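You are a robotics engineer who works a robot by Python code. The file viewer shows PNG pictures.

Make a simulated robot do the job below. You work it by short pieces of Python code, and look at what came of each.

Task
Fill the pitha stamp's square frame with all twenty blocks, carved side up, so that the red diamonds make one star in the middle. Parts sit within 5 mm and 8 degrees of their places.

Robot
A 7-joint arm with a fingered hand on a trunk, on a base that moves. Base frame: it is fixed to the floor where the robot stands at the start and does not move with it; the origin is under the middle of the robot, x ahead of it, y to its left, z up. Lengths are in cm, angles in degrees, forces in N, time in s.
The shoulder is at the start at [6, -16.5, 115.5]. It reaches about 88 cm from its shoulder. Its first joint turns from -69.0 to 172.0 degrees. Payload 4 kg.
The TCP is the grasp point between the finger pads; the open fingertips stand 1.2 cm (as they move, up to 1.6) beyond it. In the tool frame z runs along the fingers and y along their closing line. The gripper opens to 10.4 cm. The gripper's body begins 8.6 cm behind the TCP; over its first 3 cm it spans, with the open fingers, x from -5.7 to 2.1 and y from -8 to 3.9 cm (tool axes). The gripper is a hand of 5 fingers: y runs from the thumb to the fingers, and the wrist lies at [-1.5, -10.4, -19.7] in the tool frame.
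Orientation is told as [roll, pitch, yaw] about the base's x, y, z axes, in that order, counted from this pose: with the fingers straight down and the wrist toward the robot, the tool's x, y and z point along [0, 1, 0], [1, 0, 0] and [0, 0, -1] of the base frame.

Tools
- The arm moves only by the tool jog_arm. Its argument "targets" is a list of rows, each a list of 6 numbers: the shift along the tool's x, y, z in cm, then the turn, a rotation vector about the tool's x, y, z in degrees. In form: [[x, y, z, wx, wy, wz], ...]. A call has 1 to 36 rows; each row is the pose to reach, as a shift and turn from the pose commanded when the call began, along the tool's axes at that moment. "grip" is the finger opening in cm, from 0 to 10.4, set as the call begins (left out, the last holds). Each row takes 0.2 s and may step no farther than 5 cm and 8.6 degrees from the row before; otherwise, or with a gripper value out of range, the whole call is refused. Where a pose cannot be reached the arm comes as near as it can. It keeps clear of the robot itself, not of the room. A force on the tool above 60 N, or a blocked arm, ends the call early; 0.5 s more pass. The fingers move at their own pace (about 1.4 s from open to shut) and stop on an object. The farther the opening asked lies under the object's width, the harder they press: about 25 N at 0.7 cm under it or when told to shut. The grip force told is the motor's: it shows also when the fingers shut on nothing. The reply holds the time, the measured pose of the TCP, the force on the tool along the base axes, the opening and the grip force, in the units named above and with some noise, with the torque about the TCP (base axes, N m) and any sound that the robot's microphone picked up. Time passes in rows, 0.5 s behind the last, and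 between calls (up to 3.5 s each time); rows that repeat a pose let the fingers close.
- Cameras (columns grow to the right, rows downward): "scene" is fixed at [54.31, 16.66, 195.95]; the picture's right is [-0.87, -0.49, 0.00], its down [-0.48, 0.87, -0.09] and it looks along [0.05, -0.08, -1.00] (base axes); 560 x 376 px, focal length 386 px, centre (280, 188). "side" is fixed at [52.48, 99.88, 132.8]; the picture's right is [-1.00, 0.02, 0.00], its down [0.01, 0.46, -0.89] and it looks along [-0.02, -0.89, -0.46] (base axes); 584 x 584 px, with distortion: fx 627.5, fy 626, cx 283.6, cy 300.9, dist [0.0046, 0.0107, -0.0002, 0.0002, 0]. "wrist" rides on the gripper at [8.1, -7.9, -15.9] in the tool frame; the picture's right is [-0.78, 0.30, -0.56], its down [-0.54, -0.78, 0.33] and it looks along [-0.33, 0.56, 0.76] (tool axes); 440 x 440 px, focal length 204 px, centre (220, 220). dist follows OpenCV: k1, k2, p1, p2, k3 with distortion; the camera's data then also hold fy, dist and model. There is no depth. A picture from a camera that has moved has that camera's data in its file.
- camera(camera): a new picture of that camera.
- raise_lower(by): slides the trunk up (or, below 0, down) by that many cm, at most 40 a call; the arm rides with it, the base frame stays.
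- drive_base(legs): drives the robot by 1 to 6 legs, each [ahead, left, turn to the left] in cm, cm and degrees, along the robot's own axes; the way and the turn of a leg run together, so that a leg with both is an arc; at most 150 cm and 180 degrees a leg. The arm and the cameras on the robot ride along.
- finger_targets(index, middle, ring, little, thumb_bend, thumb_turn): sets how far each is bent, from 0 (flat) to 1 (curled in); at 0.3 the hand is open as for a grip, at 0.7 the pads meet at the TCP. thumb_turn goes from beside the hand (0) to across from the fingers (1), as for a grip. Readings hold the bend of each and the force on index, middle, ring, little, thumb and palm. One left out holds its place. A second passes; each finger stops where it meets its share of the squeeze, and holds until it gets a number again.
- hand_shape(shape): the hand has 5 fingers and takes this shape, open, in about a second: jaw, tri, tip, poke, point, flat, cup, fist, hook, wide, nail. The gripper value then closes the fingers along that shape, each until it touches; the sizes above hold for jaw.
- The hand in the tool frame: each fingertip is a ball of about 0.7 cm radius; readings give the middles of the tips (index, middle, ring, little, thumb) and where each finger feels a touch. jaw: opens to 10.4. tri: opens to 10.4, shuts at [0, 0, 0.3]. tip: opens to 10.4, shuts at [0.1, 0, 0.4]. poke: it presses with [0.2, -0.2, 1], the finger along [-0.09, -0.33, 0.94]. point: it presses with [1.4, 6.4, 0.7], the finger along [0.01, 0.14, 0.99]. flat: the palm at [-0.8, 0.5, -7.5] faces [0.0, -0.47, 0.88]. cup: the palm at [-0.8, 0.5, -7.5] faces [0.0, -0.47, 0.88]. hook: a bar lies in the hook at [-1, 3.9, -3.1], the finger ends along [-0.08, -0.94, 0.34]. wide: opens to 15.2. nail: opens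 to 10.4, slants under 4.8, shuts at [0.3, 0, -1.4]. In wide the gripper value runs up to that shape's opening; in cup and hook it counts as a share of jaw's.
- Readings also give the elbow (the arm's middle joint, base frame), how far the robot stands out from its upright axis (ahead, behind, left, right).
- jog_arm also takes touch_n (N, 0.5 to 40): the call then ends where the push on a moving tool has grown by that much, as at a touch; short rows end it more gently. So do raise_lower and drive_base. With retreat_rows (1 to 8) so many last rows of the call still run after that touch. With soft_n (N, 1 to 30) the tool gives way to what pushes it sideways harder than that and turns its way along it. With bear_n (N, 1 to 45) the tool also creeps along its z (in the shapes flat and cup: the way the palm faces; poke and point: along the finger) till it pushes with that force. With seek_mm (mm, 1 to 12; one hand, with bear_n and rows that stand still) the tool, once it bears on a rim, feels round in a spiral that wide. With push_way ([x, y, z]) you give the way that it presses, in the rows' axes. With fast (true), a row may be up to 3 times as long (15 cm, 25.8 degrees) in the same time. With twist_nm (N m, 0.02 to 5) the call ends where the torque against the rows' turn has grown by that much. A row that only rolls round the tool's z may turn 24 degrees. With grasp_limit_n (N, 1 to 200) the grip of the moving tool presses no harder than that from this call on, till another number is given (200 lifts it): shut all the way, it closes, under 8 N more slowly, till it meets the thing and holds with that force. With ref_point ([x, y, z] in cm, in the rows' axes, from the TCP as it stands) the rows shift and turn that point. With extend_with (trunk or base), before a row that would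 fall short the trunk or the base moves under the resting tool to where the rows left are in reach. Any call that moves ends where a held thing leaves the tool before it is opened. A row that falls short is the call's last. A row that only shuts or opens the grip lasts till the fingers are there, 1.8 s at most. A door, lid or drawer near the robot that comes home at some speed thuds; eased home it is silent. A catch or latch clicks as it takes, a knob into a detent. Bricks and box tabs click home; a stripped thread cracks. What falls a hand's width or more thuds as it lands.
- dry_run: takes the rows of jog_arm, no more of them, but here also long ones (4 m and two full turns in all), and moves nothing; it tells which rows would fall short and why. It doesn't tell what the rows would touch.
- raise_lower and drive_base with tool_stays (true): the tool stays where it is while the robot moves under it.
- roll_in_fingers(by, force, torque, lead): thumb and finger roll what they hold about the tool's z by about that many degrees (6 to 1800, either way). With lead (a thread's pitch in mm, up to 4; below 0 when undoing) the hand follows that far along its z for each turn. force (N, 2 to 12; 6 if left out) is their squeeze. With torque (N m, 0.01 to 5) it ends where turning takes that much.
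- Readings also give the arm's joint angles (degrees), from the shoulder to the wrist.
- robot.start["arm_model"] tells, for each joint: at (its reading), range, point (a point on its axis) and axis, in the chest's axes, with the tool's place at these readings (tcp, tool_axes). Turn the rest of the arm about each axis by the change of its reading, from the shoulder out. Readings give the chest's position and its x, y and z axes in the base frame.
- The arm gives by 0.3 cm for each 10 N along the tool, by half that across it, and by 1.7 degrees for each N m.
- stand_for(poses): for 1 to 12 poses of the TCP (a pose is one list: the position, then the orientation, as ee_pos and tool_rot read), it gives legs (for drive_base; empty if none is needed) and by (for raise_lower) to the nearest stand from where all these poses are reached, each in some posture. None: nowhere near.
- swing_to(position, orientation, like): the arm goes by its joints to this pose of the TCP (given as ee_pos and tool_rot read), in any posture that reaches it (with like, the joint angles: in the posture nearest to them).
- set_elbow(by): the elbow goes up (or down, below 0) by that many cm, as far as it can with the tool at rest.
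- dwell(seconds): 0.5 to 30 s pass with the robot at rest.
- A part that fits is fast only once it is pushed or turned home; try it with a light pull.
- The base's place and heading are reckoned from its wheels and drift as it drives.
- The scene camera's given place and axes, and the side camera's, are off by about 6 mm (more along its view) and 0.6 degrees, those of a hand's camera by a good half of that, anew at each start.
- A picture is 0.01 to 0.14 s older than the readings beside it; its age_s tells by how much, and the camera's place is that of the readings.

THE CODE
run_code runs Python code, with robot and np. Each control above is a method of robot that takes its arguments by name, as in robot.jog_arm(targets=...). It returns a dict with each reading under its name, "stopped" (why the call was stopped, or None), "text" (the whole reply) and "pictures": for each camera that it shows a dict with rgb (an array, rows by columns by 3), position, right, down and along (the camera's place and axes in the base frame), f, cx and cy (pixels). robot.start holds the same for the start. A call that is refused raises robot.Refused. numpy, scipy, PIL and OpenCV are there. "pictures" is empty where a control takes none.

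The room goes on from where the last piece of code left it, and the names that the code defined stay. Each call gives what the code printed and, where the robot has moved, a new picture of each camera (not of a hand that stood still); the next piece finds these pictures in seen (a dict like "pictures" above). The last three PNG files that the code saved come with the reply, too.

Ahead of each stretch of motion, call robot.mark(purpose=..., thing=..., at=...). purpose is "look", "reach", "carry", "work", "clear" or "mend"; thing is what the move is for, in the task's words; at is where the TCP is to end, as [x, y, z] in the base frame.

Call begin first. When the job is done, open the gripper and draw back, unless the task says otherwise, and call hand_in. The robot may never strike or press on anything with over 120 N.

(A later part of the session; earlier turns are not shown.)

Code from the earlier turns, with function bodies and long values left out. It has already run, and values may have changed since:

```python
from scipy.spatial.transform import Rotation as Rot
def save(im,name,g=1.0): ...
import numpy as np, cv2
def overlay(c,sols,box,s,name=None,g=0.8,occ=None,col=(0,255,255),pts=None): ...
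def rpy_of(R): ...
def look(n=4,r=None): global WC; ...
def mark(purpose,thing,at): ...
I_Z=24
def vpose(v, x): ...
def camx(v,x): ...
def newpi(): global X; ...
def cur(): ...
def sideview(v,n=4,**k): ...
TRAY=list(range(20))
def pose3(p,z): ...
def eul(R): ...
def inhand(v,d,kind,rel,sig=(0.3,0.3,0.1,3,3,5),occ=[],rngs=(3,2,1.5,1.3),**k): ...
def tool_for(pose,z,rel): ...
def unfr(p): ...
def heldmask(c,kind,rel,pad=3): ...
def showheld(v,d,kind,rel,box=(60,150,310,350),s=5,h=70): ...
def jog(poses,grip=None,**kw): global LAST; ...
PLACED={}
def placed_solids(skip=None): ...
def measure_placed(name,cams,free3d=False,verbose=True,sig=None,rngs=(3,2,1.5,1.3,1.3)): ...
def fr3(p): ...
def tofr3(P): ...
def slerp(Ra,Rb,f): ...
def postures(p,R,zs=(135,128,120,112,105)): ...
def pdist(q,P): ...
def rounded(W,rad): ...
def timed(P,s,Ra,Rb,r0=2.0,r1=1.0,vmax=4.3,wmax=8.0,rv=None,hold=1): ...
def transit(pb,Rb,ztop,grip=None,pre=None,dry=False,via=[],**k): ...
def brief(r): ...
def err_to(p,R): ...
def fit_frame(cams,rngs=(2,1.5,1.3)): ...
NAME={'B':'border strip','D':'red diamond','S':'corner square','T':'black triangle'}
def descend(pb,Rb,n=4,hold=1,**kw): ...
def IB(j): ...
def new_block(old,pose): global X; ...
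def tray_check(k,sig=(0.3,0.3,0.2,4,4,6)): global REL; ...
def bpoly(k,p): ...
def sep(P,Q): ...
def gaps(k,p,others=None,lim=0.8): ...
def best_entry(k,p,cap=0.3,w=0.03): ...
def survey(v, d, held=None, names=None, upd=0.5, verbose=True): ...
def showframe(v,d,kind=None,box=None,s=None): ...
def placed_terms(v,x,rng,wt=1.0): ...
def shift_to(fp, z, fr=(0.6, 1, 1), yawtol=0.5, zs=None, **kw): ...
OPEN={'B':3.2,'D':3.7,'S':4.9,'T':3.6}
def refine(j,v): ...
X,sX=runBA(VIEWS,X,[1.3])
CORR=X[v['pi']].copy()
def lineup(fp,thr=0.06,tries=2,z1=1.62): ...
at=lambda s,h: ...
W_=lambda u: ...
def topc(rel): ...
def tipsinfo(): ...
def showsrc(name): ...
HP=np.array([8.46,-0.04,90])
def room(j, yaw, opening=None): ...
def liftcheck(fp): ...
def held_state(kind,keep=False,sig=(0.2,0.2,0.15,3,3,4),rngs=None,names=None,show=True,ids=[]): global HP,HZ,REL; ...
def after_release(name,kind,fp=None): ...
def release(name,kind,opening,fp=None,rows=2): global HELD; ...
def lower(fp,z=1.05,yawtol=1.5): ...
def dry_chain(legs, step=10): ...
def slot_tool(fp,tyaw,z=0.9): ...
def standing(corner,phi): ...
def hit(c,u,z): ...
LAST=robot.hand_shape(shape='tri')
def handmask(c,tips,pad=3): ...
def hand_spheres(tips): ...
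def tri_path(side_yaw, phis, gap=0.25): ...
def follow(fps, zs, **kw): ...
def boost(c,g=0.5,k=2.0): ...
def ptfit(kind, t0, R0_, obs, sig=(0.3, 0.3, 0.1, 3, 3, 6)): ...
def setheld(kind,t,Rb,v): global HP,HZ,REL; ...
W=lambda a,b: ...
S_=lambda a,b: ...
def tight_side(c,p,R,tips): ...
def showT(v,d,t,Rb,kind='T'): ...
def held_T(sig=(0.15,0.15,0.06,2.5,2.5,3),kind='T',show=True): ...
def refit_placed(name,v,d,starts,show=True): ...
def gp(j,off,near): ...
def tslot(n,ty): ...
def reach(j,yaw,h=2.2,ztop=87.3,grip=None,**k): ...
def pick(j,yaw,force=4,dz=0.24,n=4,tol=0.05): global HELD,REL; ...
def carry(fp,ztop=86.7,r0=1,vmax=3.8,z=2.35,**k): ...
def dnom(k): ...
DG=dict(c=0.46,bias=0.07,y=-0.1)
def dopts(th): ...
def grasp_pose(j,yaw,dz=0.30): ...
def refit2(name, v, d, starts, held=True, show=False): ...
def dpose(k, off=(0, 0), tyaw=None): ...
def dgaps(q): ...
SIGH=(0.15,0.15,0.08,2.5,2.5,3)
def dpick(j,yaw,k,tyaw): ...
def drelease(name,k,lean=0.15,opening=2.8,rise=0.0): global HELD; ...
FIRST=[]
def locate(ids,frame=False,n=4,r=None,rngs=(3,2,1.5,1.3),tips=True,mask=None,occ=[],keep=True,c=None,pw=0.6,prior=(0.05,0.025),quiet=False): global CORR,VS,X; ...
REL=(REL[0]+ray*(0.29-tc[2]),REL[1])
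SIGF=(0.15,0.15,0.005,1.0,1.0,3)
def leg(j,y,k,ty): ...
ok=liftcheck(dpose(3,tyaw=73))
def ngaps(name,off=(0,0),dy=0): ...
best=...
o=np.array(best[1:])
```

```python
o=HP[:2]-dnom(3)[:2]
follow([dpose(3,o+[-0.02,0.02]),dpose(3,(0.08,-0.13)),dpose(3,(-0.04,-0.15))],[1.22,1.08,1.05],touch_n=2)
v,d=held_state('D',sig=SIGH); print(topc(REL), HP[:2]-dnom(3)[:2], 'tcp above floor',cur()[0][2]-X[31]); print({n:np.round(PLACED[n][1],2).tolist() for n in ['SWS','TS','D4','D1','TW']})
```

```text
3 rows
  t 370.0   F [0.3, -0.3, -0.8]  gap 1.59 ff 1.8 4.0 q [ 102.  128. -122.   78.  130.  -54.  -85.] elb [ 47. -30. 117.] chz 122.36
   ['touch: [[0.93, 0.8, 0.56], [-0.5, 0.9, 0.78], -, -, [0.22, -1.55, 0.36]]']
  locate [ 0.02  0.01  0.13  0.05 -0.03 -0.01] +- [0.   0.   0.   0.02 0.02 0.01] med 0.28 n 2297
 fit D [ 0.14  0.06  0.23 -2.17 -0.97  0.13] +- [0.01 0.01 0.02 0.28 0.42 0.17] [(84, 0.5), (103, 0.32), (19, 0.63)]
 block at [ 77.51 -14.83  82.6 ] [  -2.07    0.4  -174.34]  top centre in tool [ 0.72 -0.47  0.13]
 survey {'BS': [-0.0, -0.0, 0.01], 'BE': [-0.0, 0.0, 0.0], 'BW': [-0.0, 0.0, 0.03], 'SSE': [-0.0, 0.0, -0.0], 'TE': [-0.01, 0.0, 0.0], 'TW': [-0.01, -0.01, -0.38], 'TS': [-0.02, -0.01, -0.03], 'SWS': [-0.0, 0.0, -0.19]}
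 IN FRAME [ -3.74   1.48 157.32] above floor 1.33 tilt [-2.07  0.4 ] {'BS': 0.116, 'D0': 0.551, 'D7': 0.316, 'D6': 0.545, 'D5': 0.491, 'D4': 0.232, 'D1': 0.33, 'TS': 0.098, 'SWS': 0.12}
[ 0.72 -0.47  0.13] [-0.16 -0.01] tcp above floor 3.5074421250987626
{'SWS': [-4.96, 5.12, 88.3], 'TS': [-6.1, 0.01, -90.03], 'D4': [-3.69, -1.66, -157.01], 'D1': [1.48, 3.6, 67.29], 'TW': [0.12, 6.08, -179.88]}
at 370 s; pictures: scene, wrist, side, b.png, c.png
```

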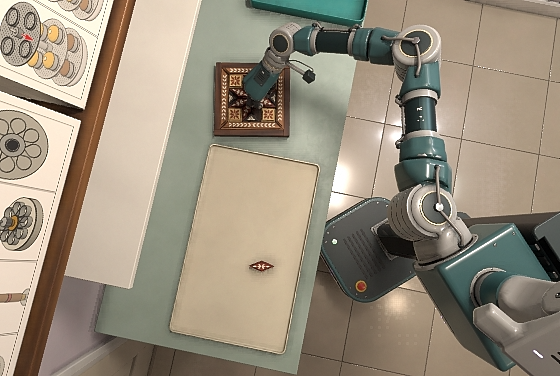

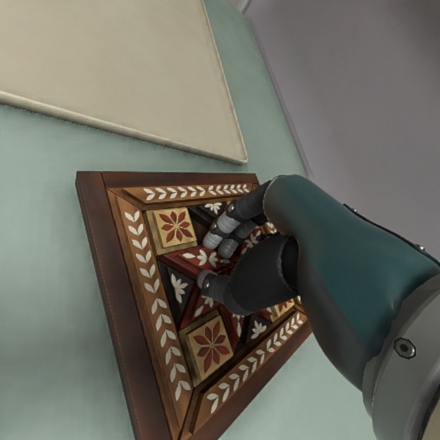

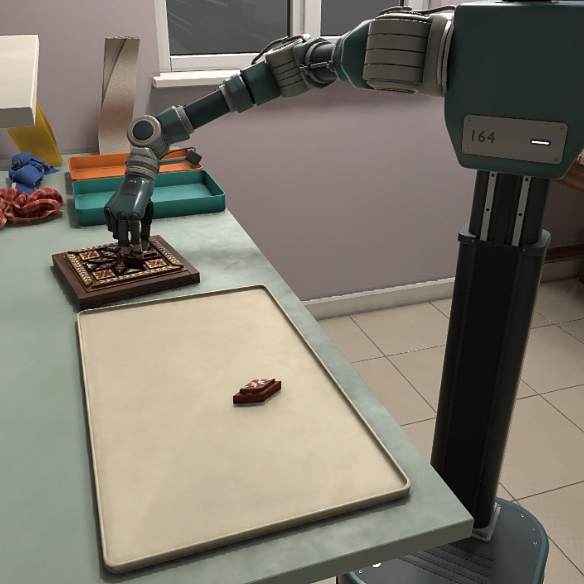

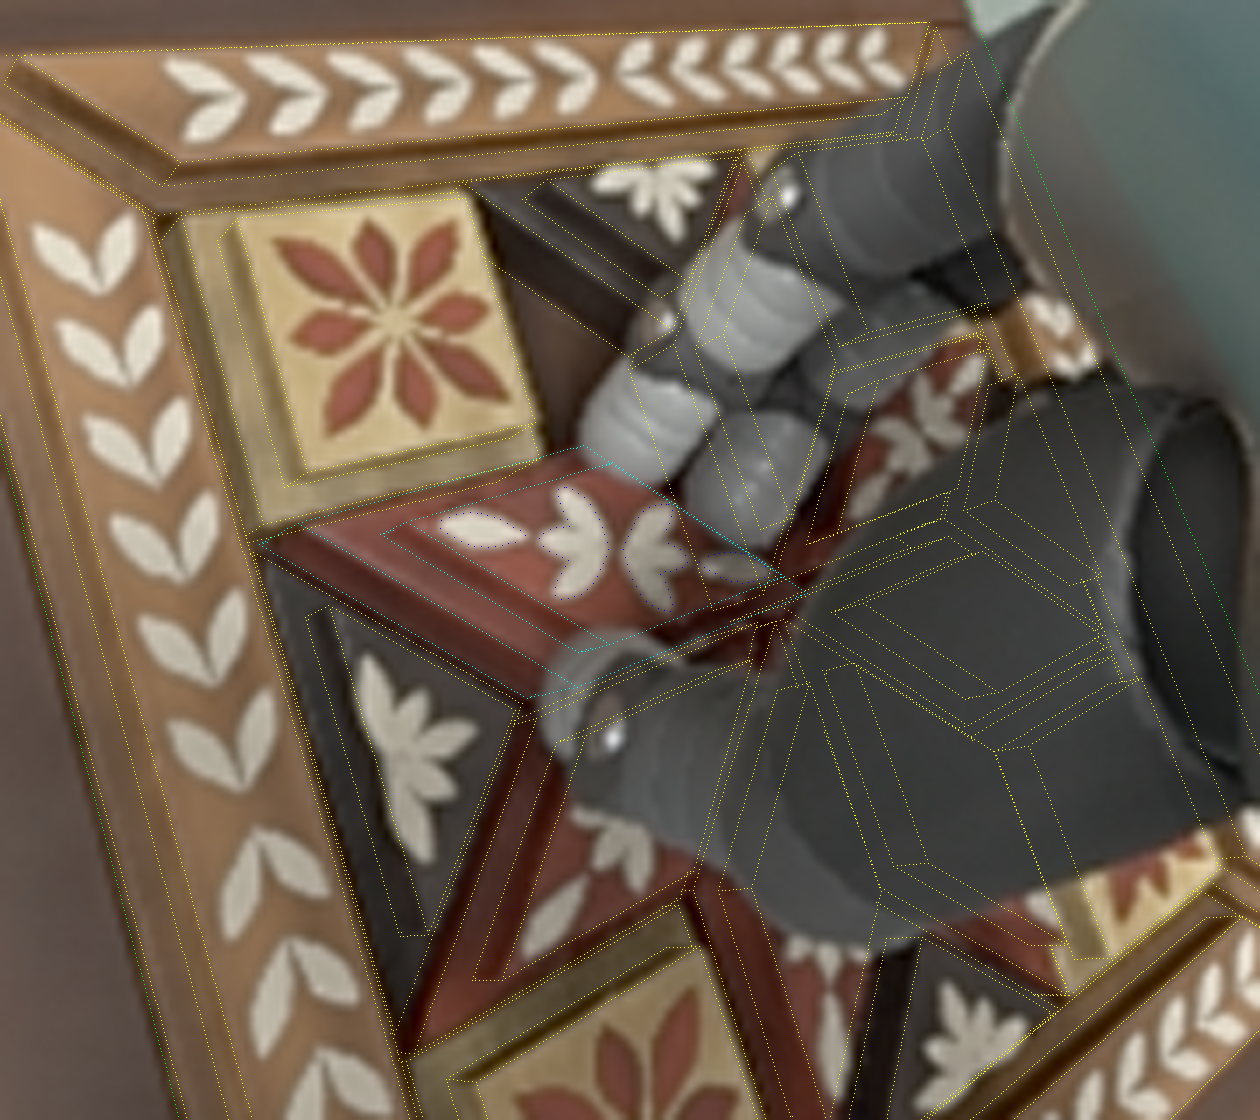

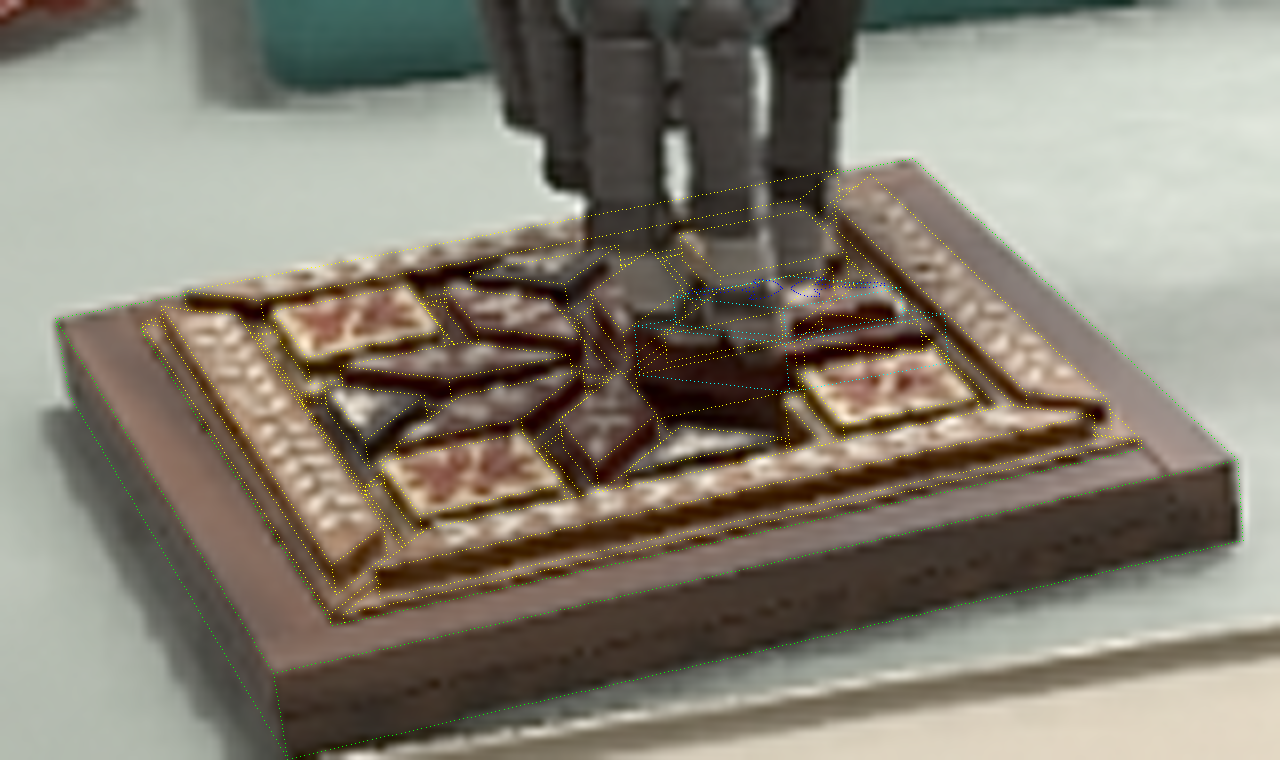

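```python
print(SIGF,SIGH)
ray=topc(REL)-np.array([8.1,-7.9,-15.9]); ray/=ray[2]
p0,Ra=cur()
Rb=Rot.from_euler('xyz',[0.1,1.3,eul(Ra@REL[1])[2]],degrees=True).as_matrix()
tc=topc(REL)+ray*(0.36-topc(REL)[2]); R_=Ra.T@Rb
off=topc((np.zeros(3),R_))
REL=(tc-off,R_); print(topc(REL))
v,d=held_state('D',sig=SIGF); print(topc(REL), HP[:2]-dnom(3)[:2], 'tcp above floor',cur()[0][2]-X[31])
```

```text
(0.15, 0.15, 0.005, 1.0, 1.0, 3) (0.15, 0.15, 0.08, 2.5, 2.5, 3)
[ 0.62 -0.37  0.36]
  locate [ 0.02  0.01  0.13  0.05 -0.04 -0.01] +- [0.   0.   0.   0.02 0.02 0.01] med 0.28 n 2300
 fit D [ 0.01  0.    0.   -1.02  0.25 -0.05] +- [0.01 0.   0.   0.28 0.37 0.16] [(82, 0.51), (101, 0.34), (26, 0.36)]
 block at [ 77.69 -14.78  82.37] [  -0.93    1.55 -174.39]  top centre in tool [ 0.62 -0.37  0.36]
 survey {'BS': [-0.0, -0.0, 0.0], 'BE': [-0.0, 0.0, -0.0], 'BW': [-0.0, -0.0, 0.02], 'SSE': [-0.0, -0.0, 0.0], 'TE': [-0.01, 0.0, 0.01], 'TW': [-0.01, -0.01, -0.18], 'TS': [-0.01, -0.01, 0.08], 'SWS': [-0.0, -0.0, -0.1]}
 IN FRAME [ -3.57   1.43 157.27] above floor 1.11 tilt [-0.93  1.55] {'BS': 0.293, 'D0': 0.462, 'D7': 0.226, 'D6': 0.372, 'D5': 0.337, 'D4': 0.185, 'D1': 0.225, 'TS': 0.195, 'SWS': 0.158}
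[ 0.62 -0.37  0.36] [ 0.02 -0.05] tcp above floor 3.5063018981232403
at 370 s; pictures: b.png, c.png
```

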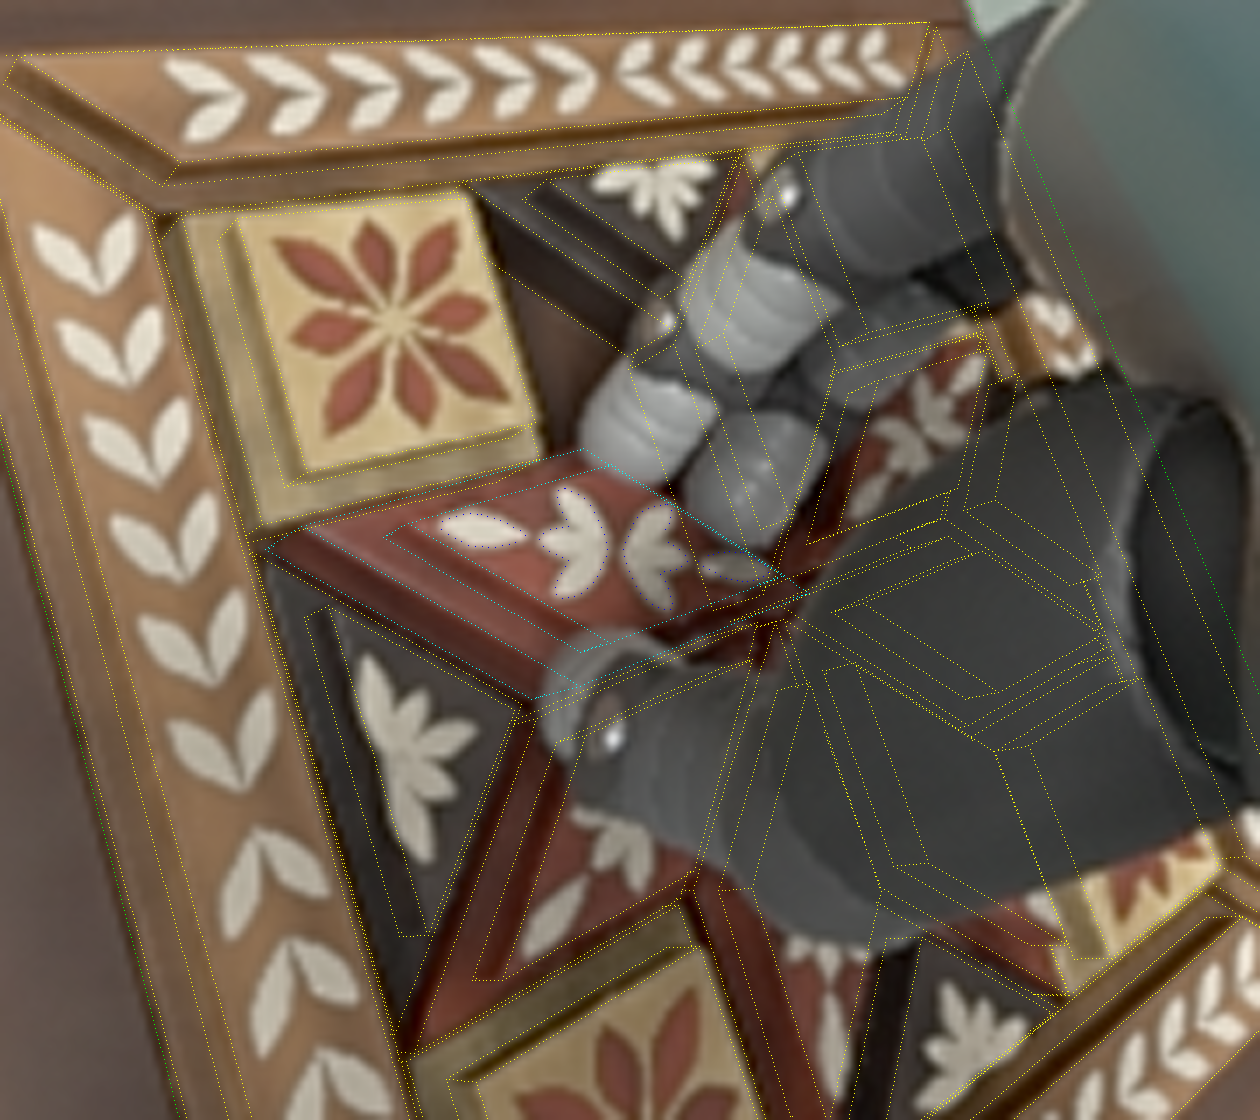

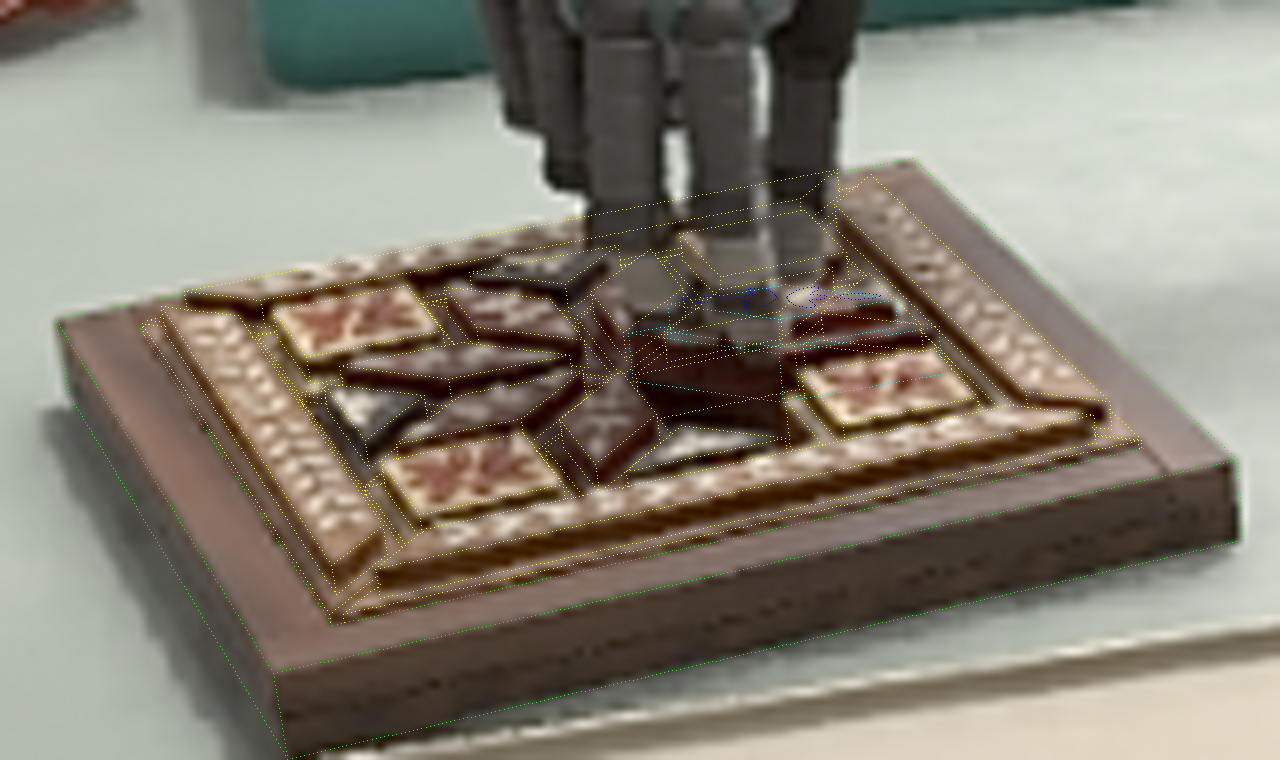

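```python
v,d=drelease('D3',3,lean=0.0,rise=-0.06); showframe(v,d,None,(120,180,300,340),7); print(TRAY, ngaps('D3')); print(dgaps(dnom(2)))
```

```text
2 rows
  t 371.6   F [-0.2, 0.7, -0.2]  gap 2.78 ff 0.1 0.0 q [ 102.  128. -122.   78.  130.  -54.  -85.] elb [ 47. -30. 117.] chz 122.36
  locate [-0.03  0.04 -0.13  0.01 -0.02  0.05] +- [0.   0.   0.   0.02 0.02 0.01] med 0.31 n 2230
 fit D [-0.01 -0.   -0.01  0.9   0.51 -0.28] +- [0.01 0.01 0.02 0.48 0.42 0.17] [(77, 0.41), (127, 0.28), (19, 0.31)]
 PLACED D3 [ -3.49   1.3  157.67] free fit: z -0.01 tilt [0.9  0.51] {'BS': 0.364, 'D0': 0.471, 'D7': 0.234, 'D6': 0.281, 'D5': 0.199, 'D4': 0.079, 'D1': 0.235, 'TS': 0.154, 'SWS': 0.283}
 survey {'BS': [-0.0, -0.0, -0.0], 'BE': [-0.0, -0.0, -0.02], 'BW': [0.0, -0.0, 0.02], 'SSE': [-0.0, -0.0, -0.01], 'TE': [-0.0, 0.0, -0.01], 'TW': [-0.01, 0.01, 0.49], 'TS': [-0.01, -0.01, 0.04], 'SWS': [-0.0, -0.0, 0.01]}
  D3 [ -3.49   1.3  157.66] score 82 n 136 moved [ 0. -0. -0.]
 off nominal [ 0.1  -0.18  0.16] release shift [ 0.08 -0.13  0.39] along tool y -0.04
[5] {'BS': 0.366, 'D7': 0.235, 'D6': 0.281, 'D5': 0.198, 'D4': 0.079, 'D1': 0.235, 'TS': 0.162, 'SWS': 0.281}
{'BW': 0.235, 'D0': 0.341, 'D7': 0.344, 'D6': 0.305, 'D5': 0.396, 'D4': 0.371, 'D1': 0.091, 'TW': 0.279, 'SWS': -0.059, 'D3': 0.16}
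at 372 s; pictures: scene, wrist, side, b.png, c.png
```

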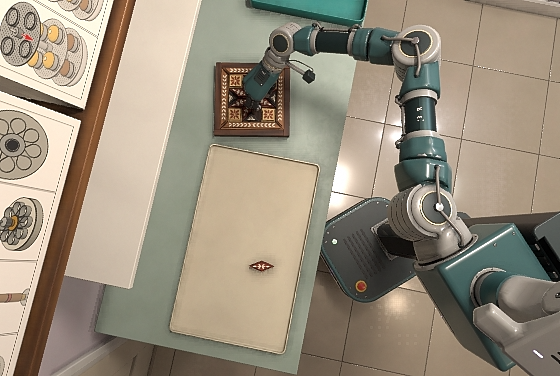

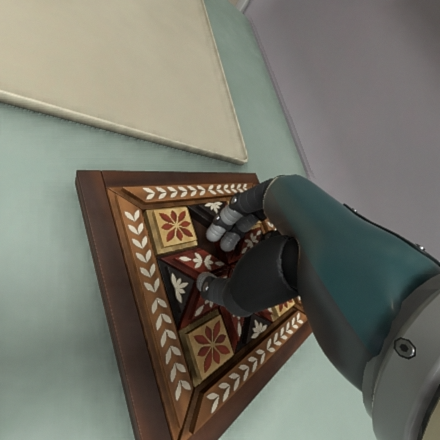

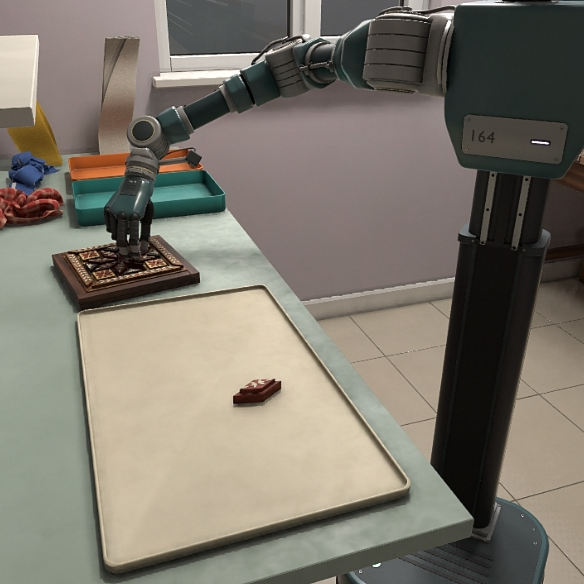

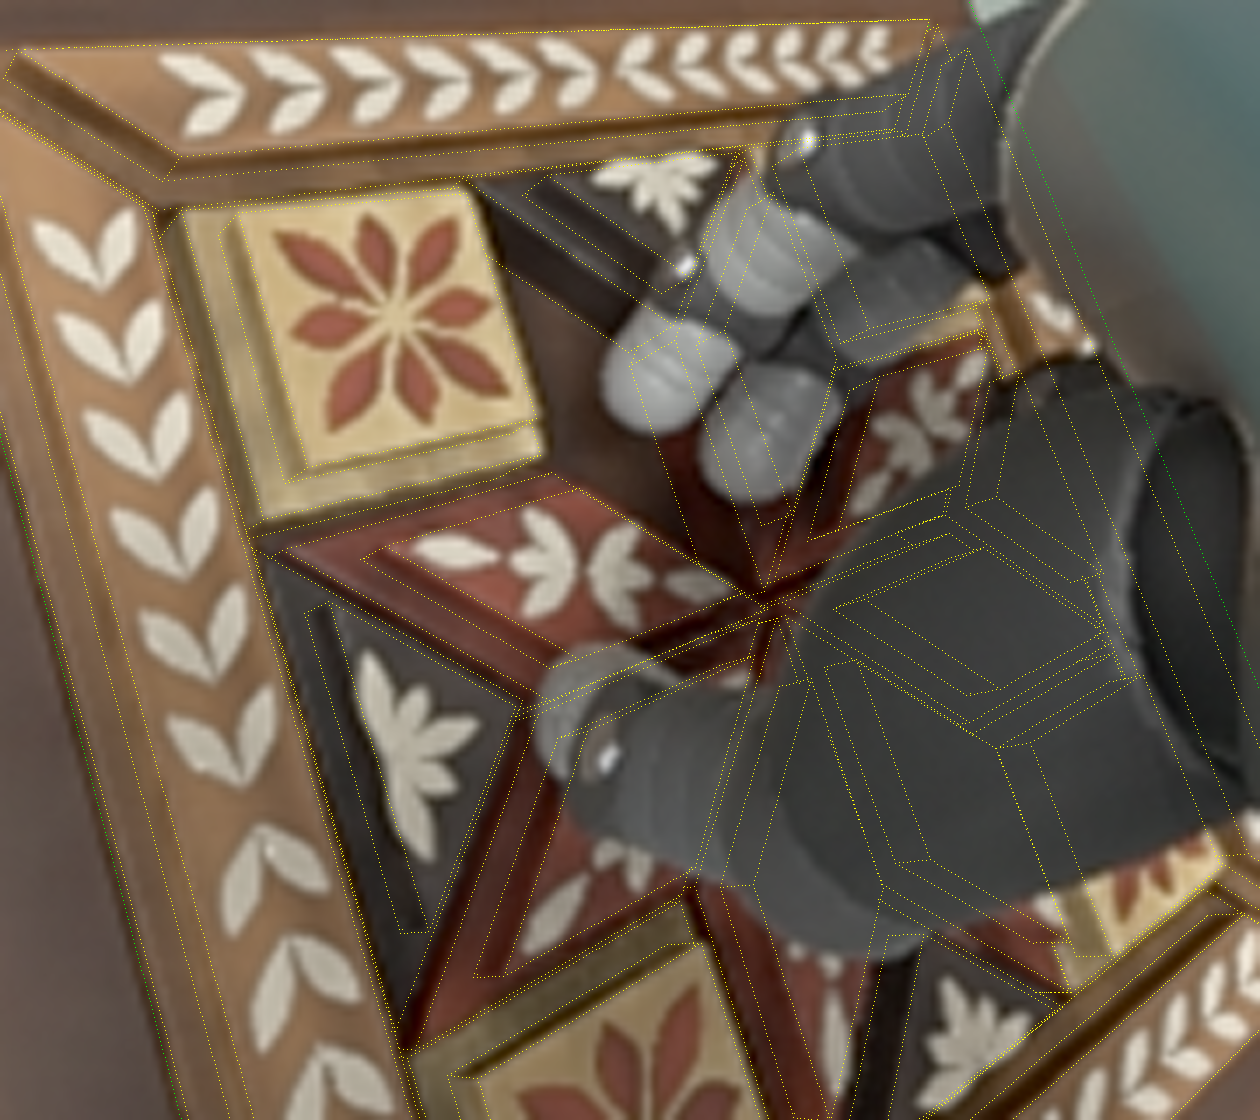

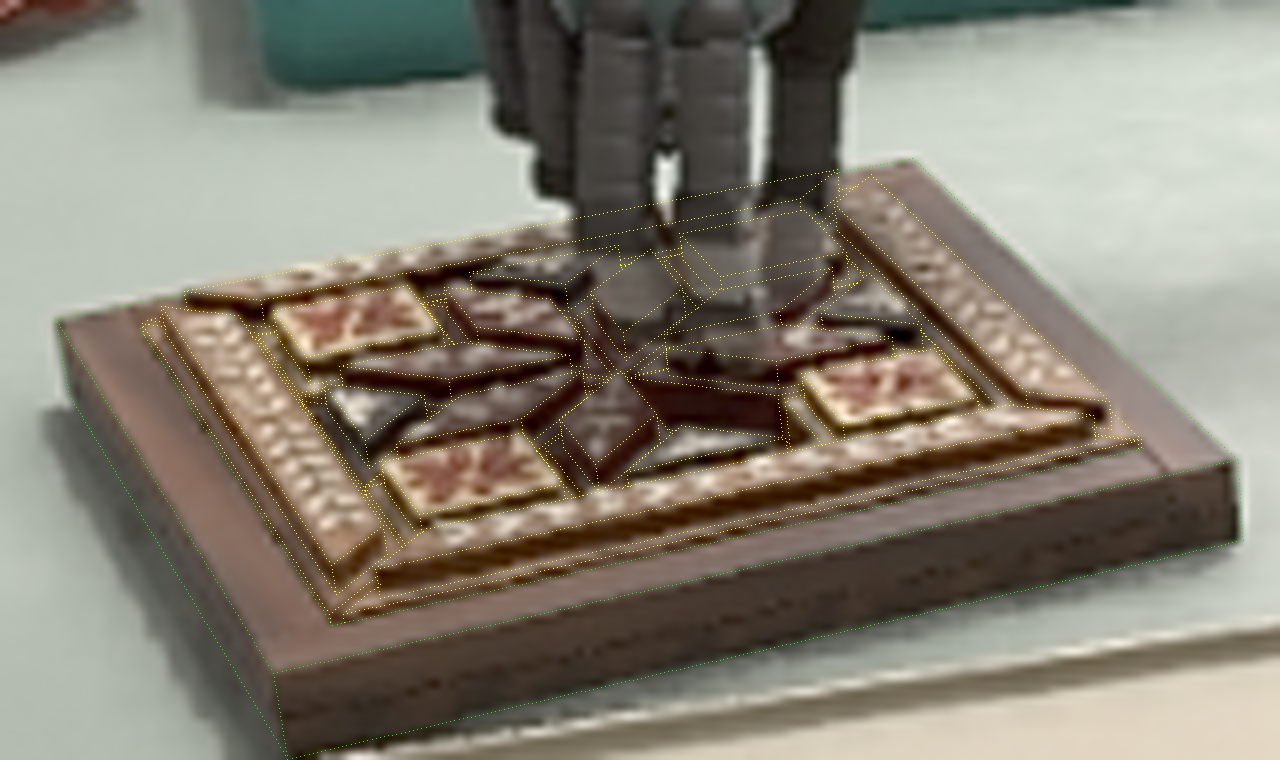

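```python
FIRST[:]=[5]; v=reach(5,95); refine(5,v); print(X[IB(5)], LAST['finger_gap'])
```

```text
16 rows
  t 375.7   F [0.1, -0.1, -0.3]  gap 2.78 ff 0.0 0.0 q [  74.   80. -109.  124.   46.  -28.   30.] elb [ 65. -10. 120.] chz 122.28
  locate [-0.05 -0.01 -0.02 -0.    0.   -0.  ] +- [0.01 0.01 0.03 0.02 0.02 0.02] med 0.43 n 103
  error in tool axes [ 0.12 -0.14  0.14] [ 0.21 -0.07 -0.06]
  refine 5 [0.   0.   0.11]
[  54.59   27.92 -152.2 ] 2.78
at 376 s; pictures: scene, wrist, side
```

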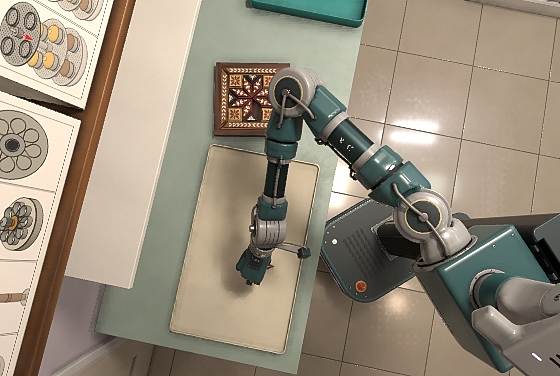

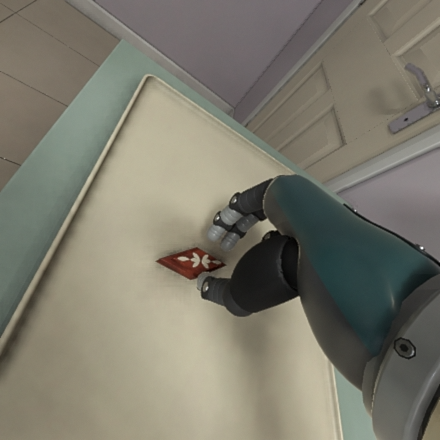

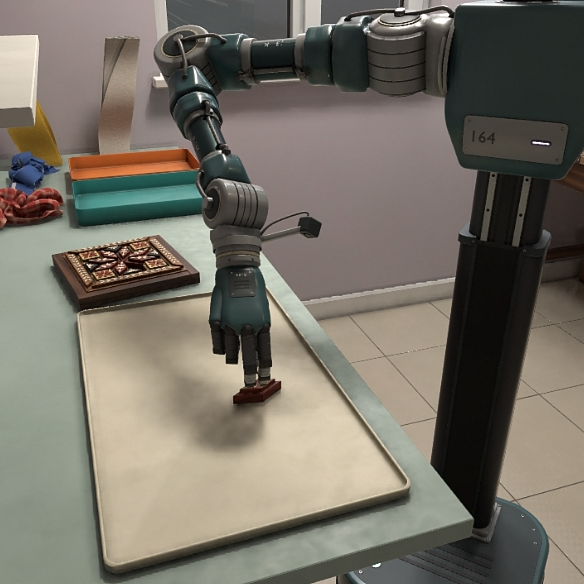

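```python
LAST['finger_gap']=2.8; ok=dpick(5,95,2,28); print(ok, LAST['finger forces'], LAST['touch'])
```

```text
5 rows
  t 376.9   F [0.1, 0.0, 1.1]  gap 3.22 ff 0.1 0.0 q [  71.   78. -109.  122.   42.  -25.   32.] elb [ 65.  -9. 119.] chz 122.28
  locate [ 0.03 -0.02  0.05 -0.   -0.   -0.  ] +- [0.01 0.01 0.03 0.02 0.02 0.02] med 0.51 n 108
  error in tool axes [-0.07 -0.   -0.1 ] [ 0.1   0.27 -0.1 ]
  open tips [[0.91, 2.32, 0.35], [-0.82, 2.4, 0.45], [0.05, -2.44, 0.26]]
7 rows
  t 378.6   F [0.7, -0.3, 2.3] [0.17, -0.19, 2.04] gap 1.56 ff 1.1 5.7 q [  70.   78. -109.  122.   42.  -25.   32.] elb [ 65.  -9. 119.] chz 122.29
   ['touch: [[0.92, 0.96, 0.38], [-0.63, 1.24, 0.95], -, -, [0.09, -1.33, 0.53]]']
Traceback (most recent call last):
  File "code224", line 1, in <module>
    LAST['finger_gap']=2.8; ok=dpick(5,95,2,28); print(ok, LAST['finger forces'], LAST['touch'])
                               ~~~~~^^^^^^^^^^^
ValueError: need at least one array to concatenate
at 379 s; pictures: scene, wrist, side
```

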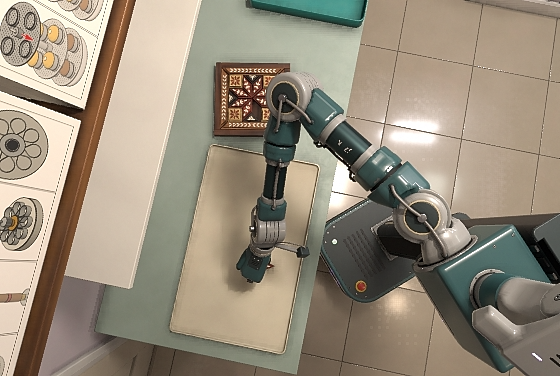

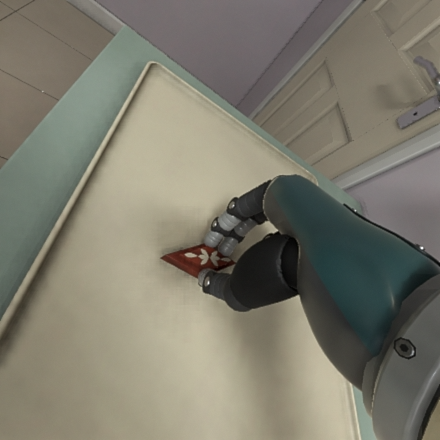

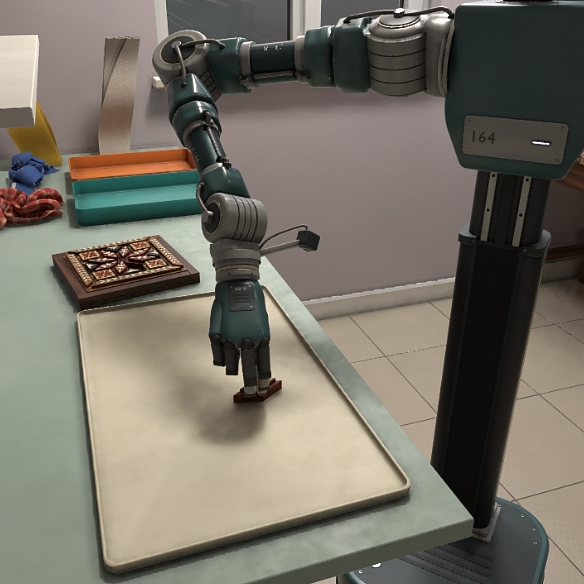

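```python
src='''
def locate0(c,mask):
    global X
    v=dict(kind='w',c=c,ids=[],frame=False,mask=handmask(c,c['tips'])|mask,pi=newpi(),occ=[]); X[v['pi']]=CORR; return v

def tray_check(k,sig=(0.3,0.3,0.2,4,4,6)):
    global REL
    c=look(3,LAST)
    v=locate(TRAY,c=c,mask=heldmask(c,k,REL),tips=False,keep=False,frame=len(TRAY)<8,occ=placed_solids()) if TRAY else locate0(c,heldmask(c,k,REL)); d=sideview(v,2)
    REL=inhand(dict(v,mask=handmask(c,c['tips'])),d,k,REL,sig=sig,rngs=(4,3,2,1.5,1.3))
    showheld(v,d,k,REL,box=(90,180,290,330) if k=='B' else (160,215,280,315),s=6 if k=='B' else 9,h=40); return v,d
'''
open('lib54.py','w').write(src); exec(src)
FIRST[:]=[]
j=5;k='D'; pg,Rg=grasp_pose(j,95,0.28)
c=look(3,LAST); t,Rb=pose3(X[IB(j)],X[I_Z]); rel=(Rg.T@(t-pg),Rg.T@Rb)
v=locate0(c,heldmask(c,k,rel,6)); d=sideview(v,2); err_to(pg,Rg)
p,R=vpose(v,X); rel=(R.T@(t-p),R.T@Rb)
REL=inhand(dict(v,mask=handmask(c,c['tips'],2)),d,k,rel,sig=(0.3,0.3,0.03,1.5,1.5,6),rngs=(5,4,3,2,1.5,1.3))
showheld(v,d,k,REL,box=(160,215,280,315),s=9,h=40)
print(LAST['finger forces'],LAST['grip_force'],[LAST['fingertips'][i] for i in (0,1,4)])
```

```text
error in tool axes [-0.06 -0.1  -0.06] [ 0.09  0.17 -0.04]
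 fit D [ 0.04  0.19 -0.07 -0.2   0.1  -0.29] +- [0.01 0.   0.01 0.22 0.24 0.11] [(87, 0.51), (123, 0.39), (40, 0.79)]
 block at [54.64 27.74 80.57] [  -0.2     0.1  -152.49]  top centre in tool [ 0.5  -0.19  0.4 ]
[1.1, 4.1, 0.0, 0.1, 5.7, 0.0] 3.7 [[0.85, 1.5, 0.42], [-0.82, 1.49, 0.46], [-0.02, -1.8, 0.45]]
at 379 s; pictures: b.png, c.png
```

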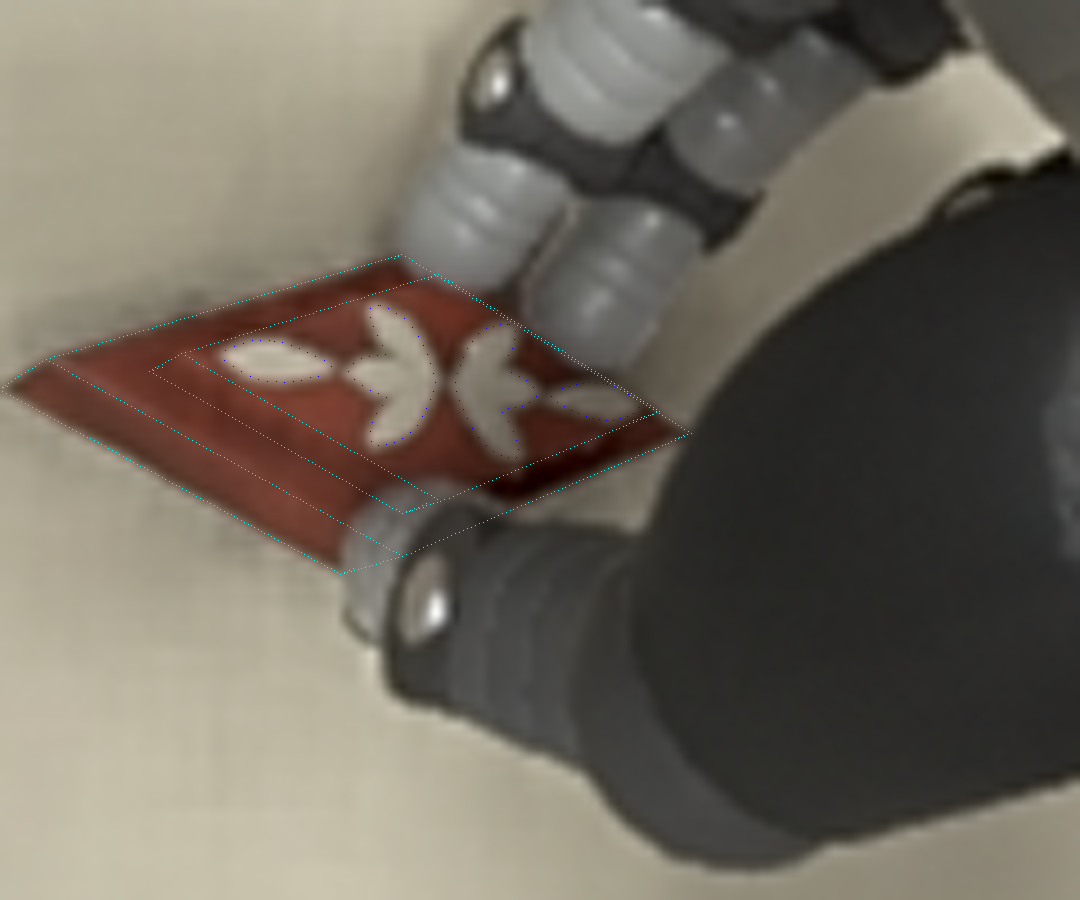

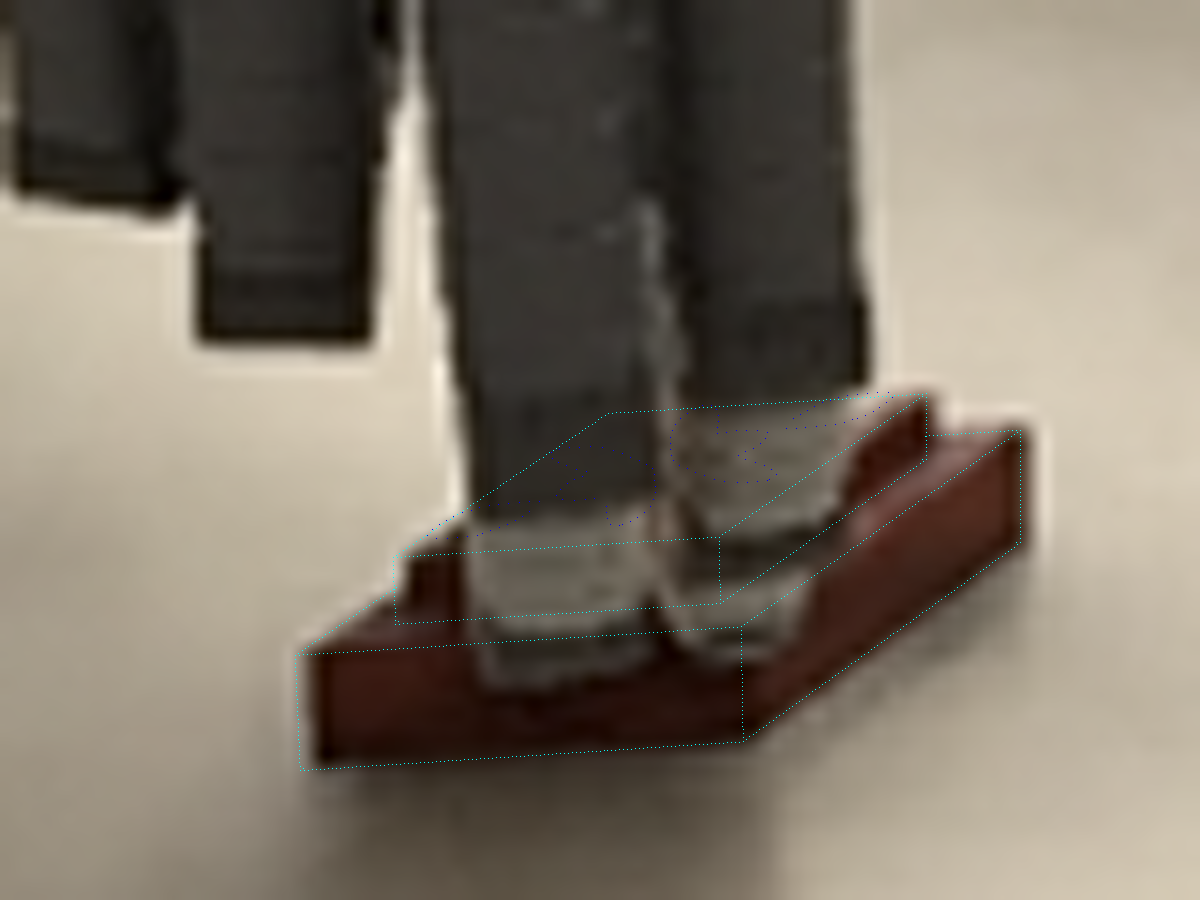

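```python
ok=liftcheck(dpose(2,tyaw=28)); print(ok, LAST['finger forces'], LAST['touch'], topc(REL))
```

```text
3 rows
  t 380.0 stop stopped in row 3: the held thing left the tool; the commanded pose is now the measured one F [-0.3, -0.7, -0.2]  gap 0.23 ff 0.0 0.0 q [  72.   80. -108.  124.   45.  -27.   30.] elb [ 65.  -9. 119.] chz 122.28
Traceback (most recent call last):
  File "code227", line 1, in <module>
    ok=liftcheck(dpose(2,tyaw=28)); print(ok, LAST['finger forces'], LAST['touch'], topc(REL))
RuntimeError: stopped
at 380 s; pictures: scene, wrist, side
```

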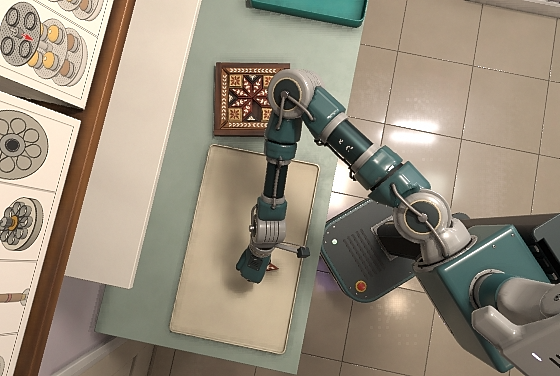

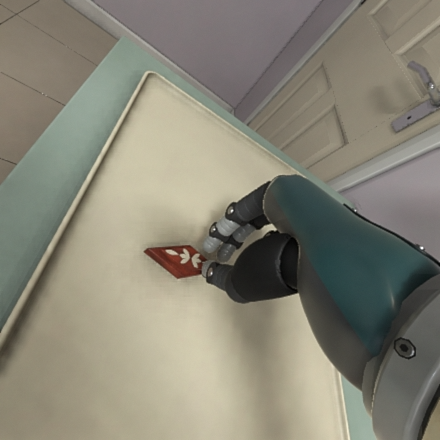

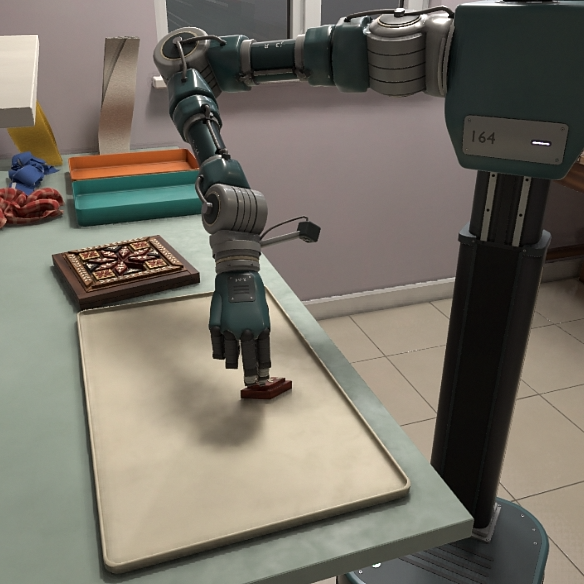

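```python
HELD=None; TRAY[:]=[5]; OLD5=X[IB(5)].copy()
c=look(4,LAST); v=locate0(c,np.zeros((440,440),bool)); d=sideview(v,3); p,R=vpose(v,X); print(p,rpy_of(R),LAST['fingertips'])
cw=camx(v,X)
def back(c,u,z):
    r=c['along']+c['right']*(u[0]-c['cx'])/c['f']+c['down']*(u[1]-c['cy'])/c['f'] if 'along' in c else None
    return c['position']+r*(z-c['position'][2])/r[2]
print({k:(type(x) if k=='rgb' else x) for k,x in cw.items() if k not in ('rgb','tips') and np.size(x)<10})
im=overlay(cw,None,(130,215,250,315),9,g=0.8); save(im,'b.png')
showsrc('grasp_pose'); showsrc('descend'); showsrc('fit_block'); print(DG, OPEN)
```

```text
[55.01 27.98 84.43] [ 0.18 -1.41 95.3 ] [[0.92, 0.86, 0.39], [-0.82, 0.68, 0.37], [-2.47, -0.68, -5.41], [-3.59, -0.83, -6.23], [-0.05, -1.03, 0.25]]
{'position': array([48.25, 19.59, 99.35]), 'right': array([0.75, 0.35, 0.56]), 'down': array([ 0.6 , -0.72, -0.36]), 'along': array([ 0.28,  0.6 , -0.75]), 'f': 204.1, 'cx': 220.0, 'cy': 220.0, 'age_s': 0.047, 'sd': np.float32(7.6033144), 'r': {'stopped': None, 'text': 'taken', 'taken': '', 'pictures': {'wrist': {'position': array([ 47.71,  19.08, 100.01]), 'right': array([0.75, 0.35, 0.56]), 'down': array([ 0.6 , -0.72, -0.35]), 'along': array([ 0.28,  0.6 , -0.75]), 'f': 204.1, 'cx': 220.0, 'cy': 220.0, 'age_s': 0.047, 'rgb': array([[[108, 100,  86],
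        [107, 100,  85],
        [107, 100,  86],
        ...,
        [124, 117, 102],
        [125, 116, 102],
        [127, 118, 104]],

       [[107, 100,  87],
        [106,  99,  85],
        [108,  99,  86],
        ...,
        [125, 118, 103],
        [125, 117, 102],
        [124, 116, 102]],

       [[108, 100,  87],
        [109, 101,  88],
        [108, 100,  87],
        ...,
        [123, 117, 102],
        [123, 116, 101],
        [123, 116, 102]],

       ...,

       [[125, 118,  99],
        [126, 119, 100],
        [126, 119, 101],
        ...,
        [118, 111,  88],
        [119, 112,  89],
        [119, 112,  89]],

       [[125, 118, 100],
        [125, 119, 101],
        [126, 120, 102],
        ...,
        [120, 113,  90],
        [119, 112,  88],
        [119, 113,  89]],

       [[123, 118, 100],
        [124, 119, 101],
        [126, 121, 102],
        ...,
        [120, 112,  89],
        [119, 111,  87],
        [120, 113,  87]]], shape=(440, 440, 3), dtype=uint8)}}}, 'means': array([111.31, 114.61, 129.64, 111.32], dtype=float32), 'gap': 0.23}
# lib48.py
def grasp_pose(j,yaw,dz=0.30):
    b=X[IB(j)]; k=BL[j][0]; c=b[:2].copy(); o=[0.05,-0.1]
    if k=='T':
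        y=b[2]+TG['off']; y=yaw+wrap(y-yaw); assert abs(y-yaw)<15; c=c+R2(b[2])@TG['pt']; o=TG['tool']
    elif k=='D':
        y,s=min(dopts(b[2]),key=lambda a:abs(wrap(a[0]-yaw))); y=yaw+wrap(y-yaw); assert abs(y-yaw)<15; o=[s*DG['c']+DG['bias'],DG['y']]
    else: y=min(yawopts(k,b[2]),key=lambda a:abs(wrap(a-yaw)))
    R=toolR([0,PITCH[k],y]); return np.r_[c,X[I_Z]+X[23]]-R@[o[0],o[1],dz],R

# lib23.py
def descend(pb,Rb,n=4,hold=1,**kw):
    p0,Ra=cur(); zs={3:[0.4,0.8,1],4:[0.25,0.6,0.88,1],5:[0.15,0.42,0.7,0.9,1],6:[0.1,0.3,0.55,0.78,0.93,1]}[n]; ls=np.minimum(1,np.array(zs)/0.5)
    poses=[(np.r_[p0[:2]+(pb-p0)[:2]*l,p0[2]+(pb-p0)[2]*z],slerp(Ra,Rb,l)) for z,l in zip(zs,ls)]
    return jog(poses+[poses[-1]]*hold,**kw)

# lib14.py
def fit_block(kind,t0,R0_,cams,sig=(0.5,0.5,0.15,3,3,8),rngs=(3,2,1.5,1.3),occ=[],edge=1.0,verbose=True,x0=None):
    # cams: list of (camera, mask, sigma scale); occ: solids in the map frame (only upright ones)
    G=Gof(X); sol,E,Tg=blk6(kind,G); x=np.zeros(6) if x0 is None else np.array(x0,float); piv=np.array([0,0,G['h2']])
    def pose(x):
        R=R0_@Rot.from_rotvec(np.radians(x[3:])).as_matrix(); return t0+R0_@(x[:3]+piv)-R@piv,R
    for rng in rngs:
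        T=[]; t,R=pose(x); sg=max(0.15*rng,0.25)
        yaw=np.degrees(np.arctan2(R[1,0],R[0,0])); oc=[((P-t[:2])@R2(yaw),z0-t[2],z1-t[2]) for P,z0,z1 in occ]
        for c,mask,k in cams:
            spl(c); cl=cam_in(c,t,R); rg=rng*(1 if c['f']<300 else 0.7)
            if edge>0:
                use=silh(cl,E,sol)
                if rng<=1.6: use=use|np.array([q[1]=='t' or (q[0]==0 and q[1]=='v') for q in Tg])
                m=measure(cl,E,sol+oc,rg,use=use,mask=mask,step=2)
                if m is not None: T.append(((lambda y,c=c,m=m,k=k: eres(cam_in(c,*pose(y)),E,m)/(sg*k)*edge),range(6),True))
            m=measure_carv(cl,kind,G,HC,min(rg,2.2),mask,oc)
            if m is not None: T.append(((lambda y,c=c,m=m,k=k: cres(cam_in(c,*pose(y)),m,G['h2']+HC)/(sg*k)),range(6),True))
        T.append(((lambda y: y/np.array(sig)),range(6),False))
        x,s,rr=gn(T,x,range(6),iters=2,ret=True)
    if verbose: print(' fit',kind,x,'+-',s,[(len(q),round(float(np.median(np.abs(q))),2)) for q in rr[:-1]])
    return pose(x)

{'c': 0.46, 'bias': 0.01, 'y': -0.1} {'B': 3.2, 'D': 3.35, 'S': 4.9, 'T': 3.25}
at 380 s; pictures: b.png
```

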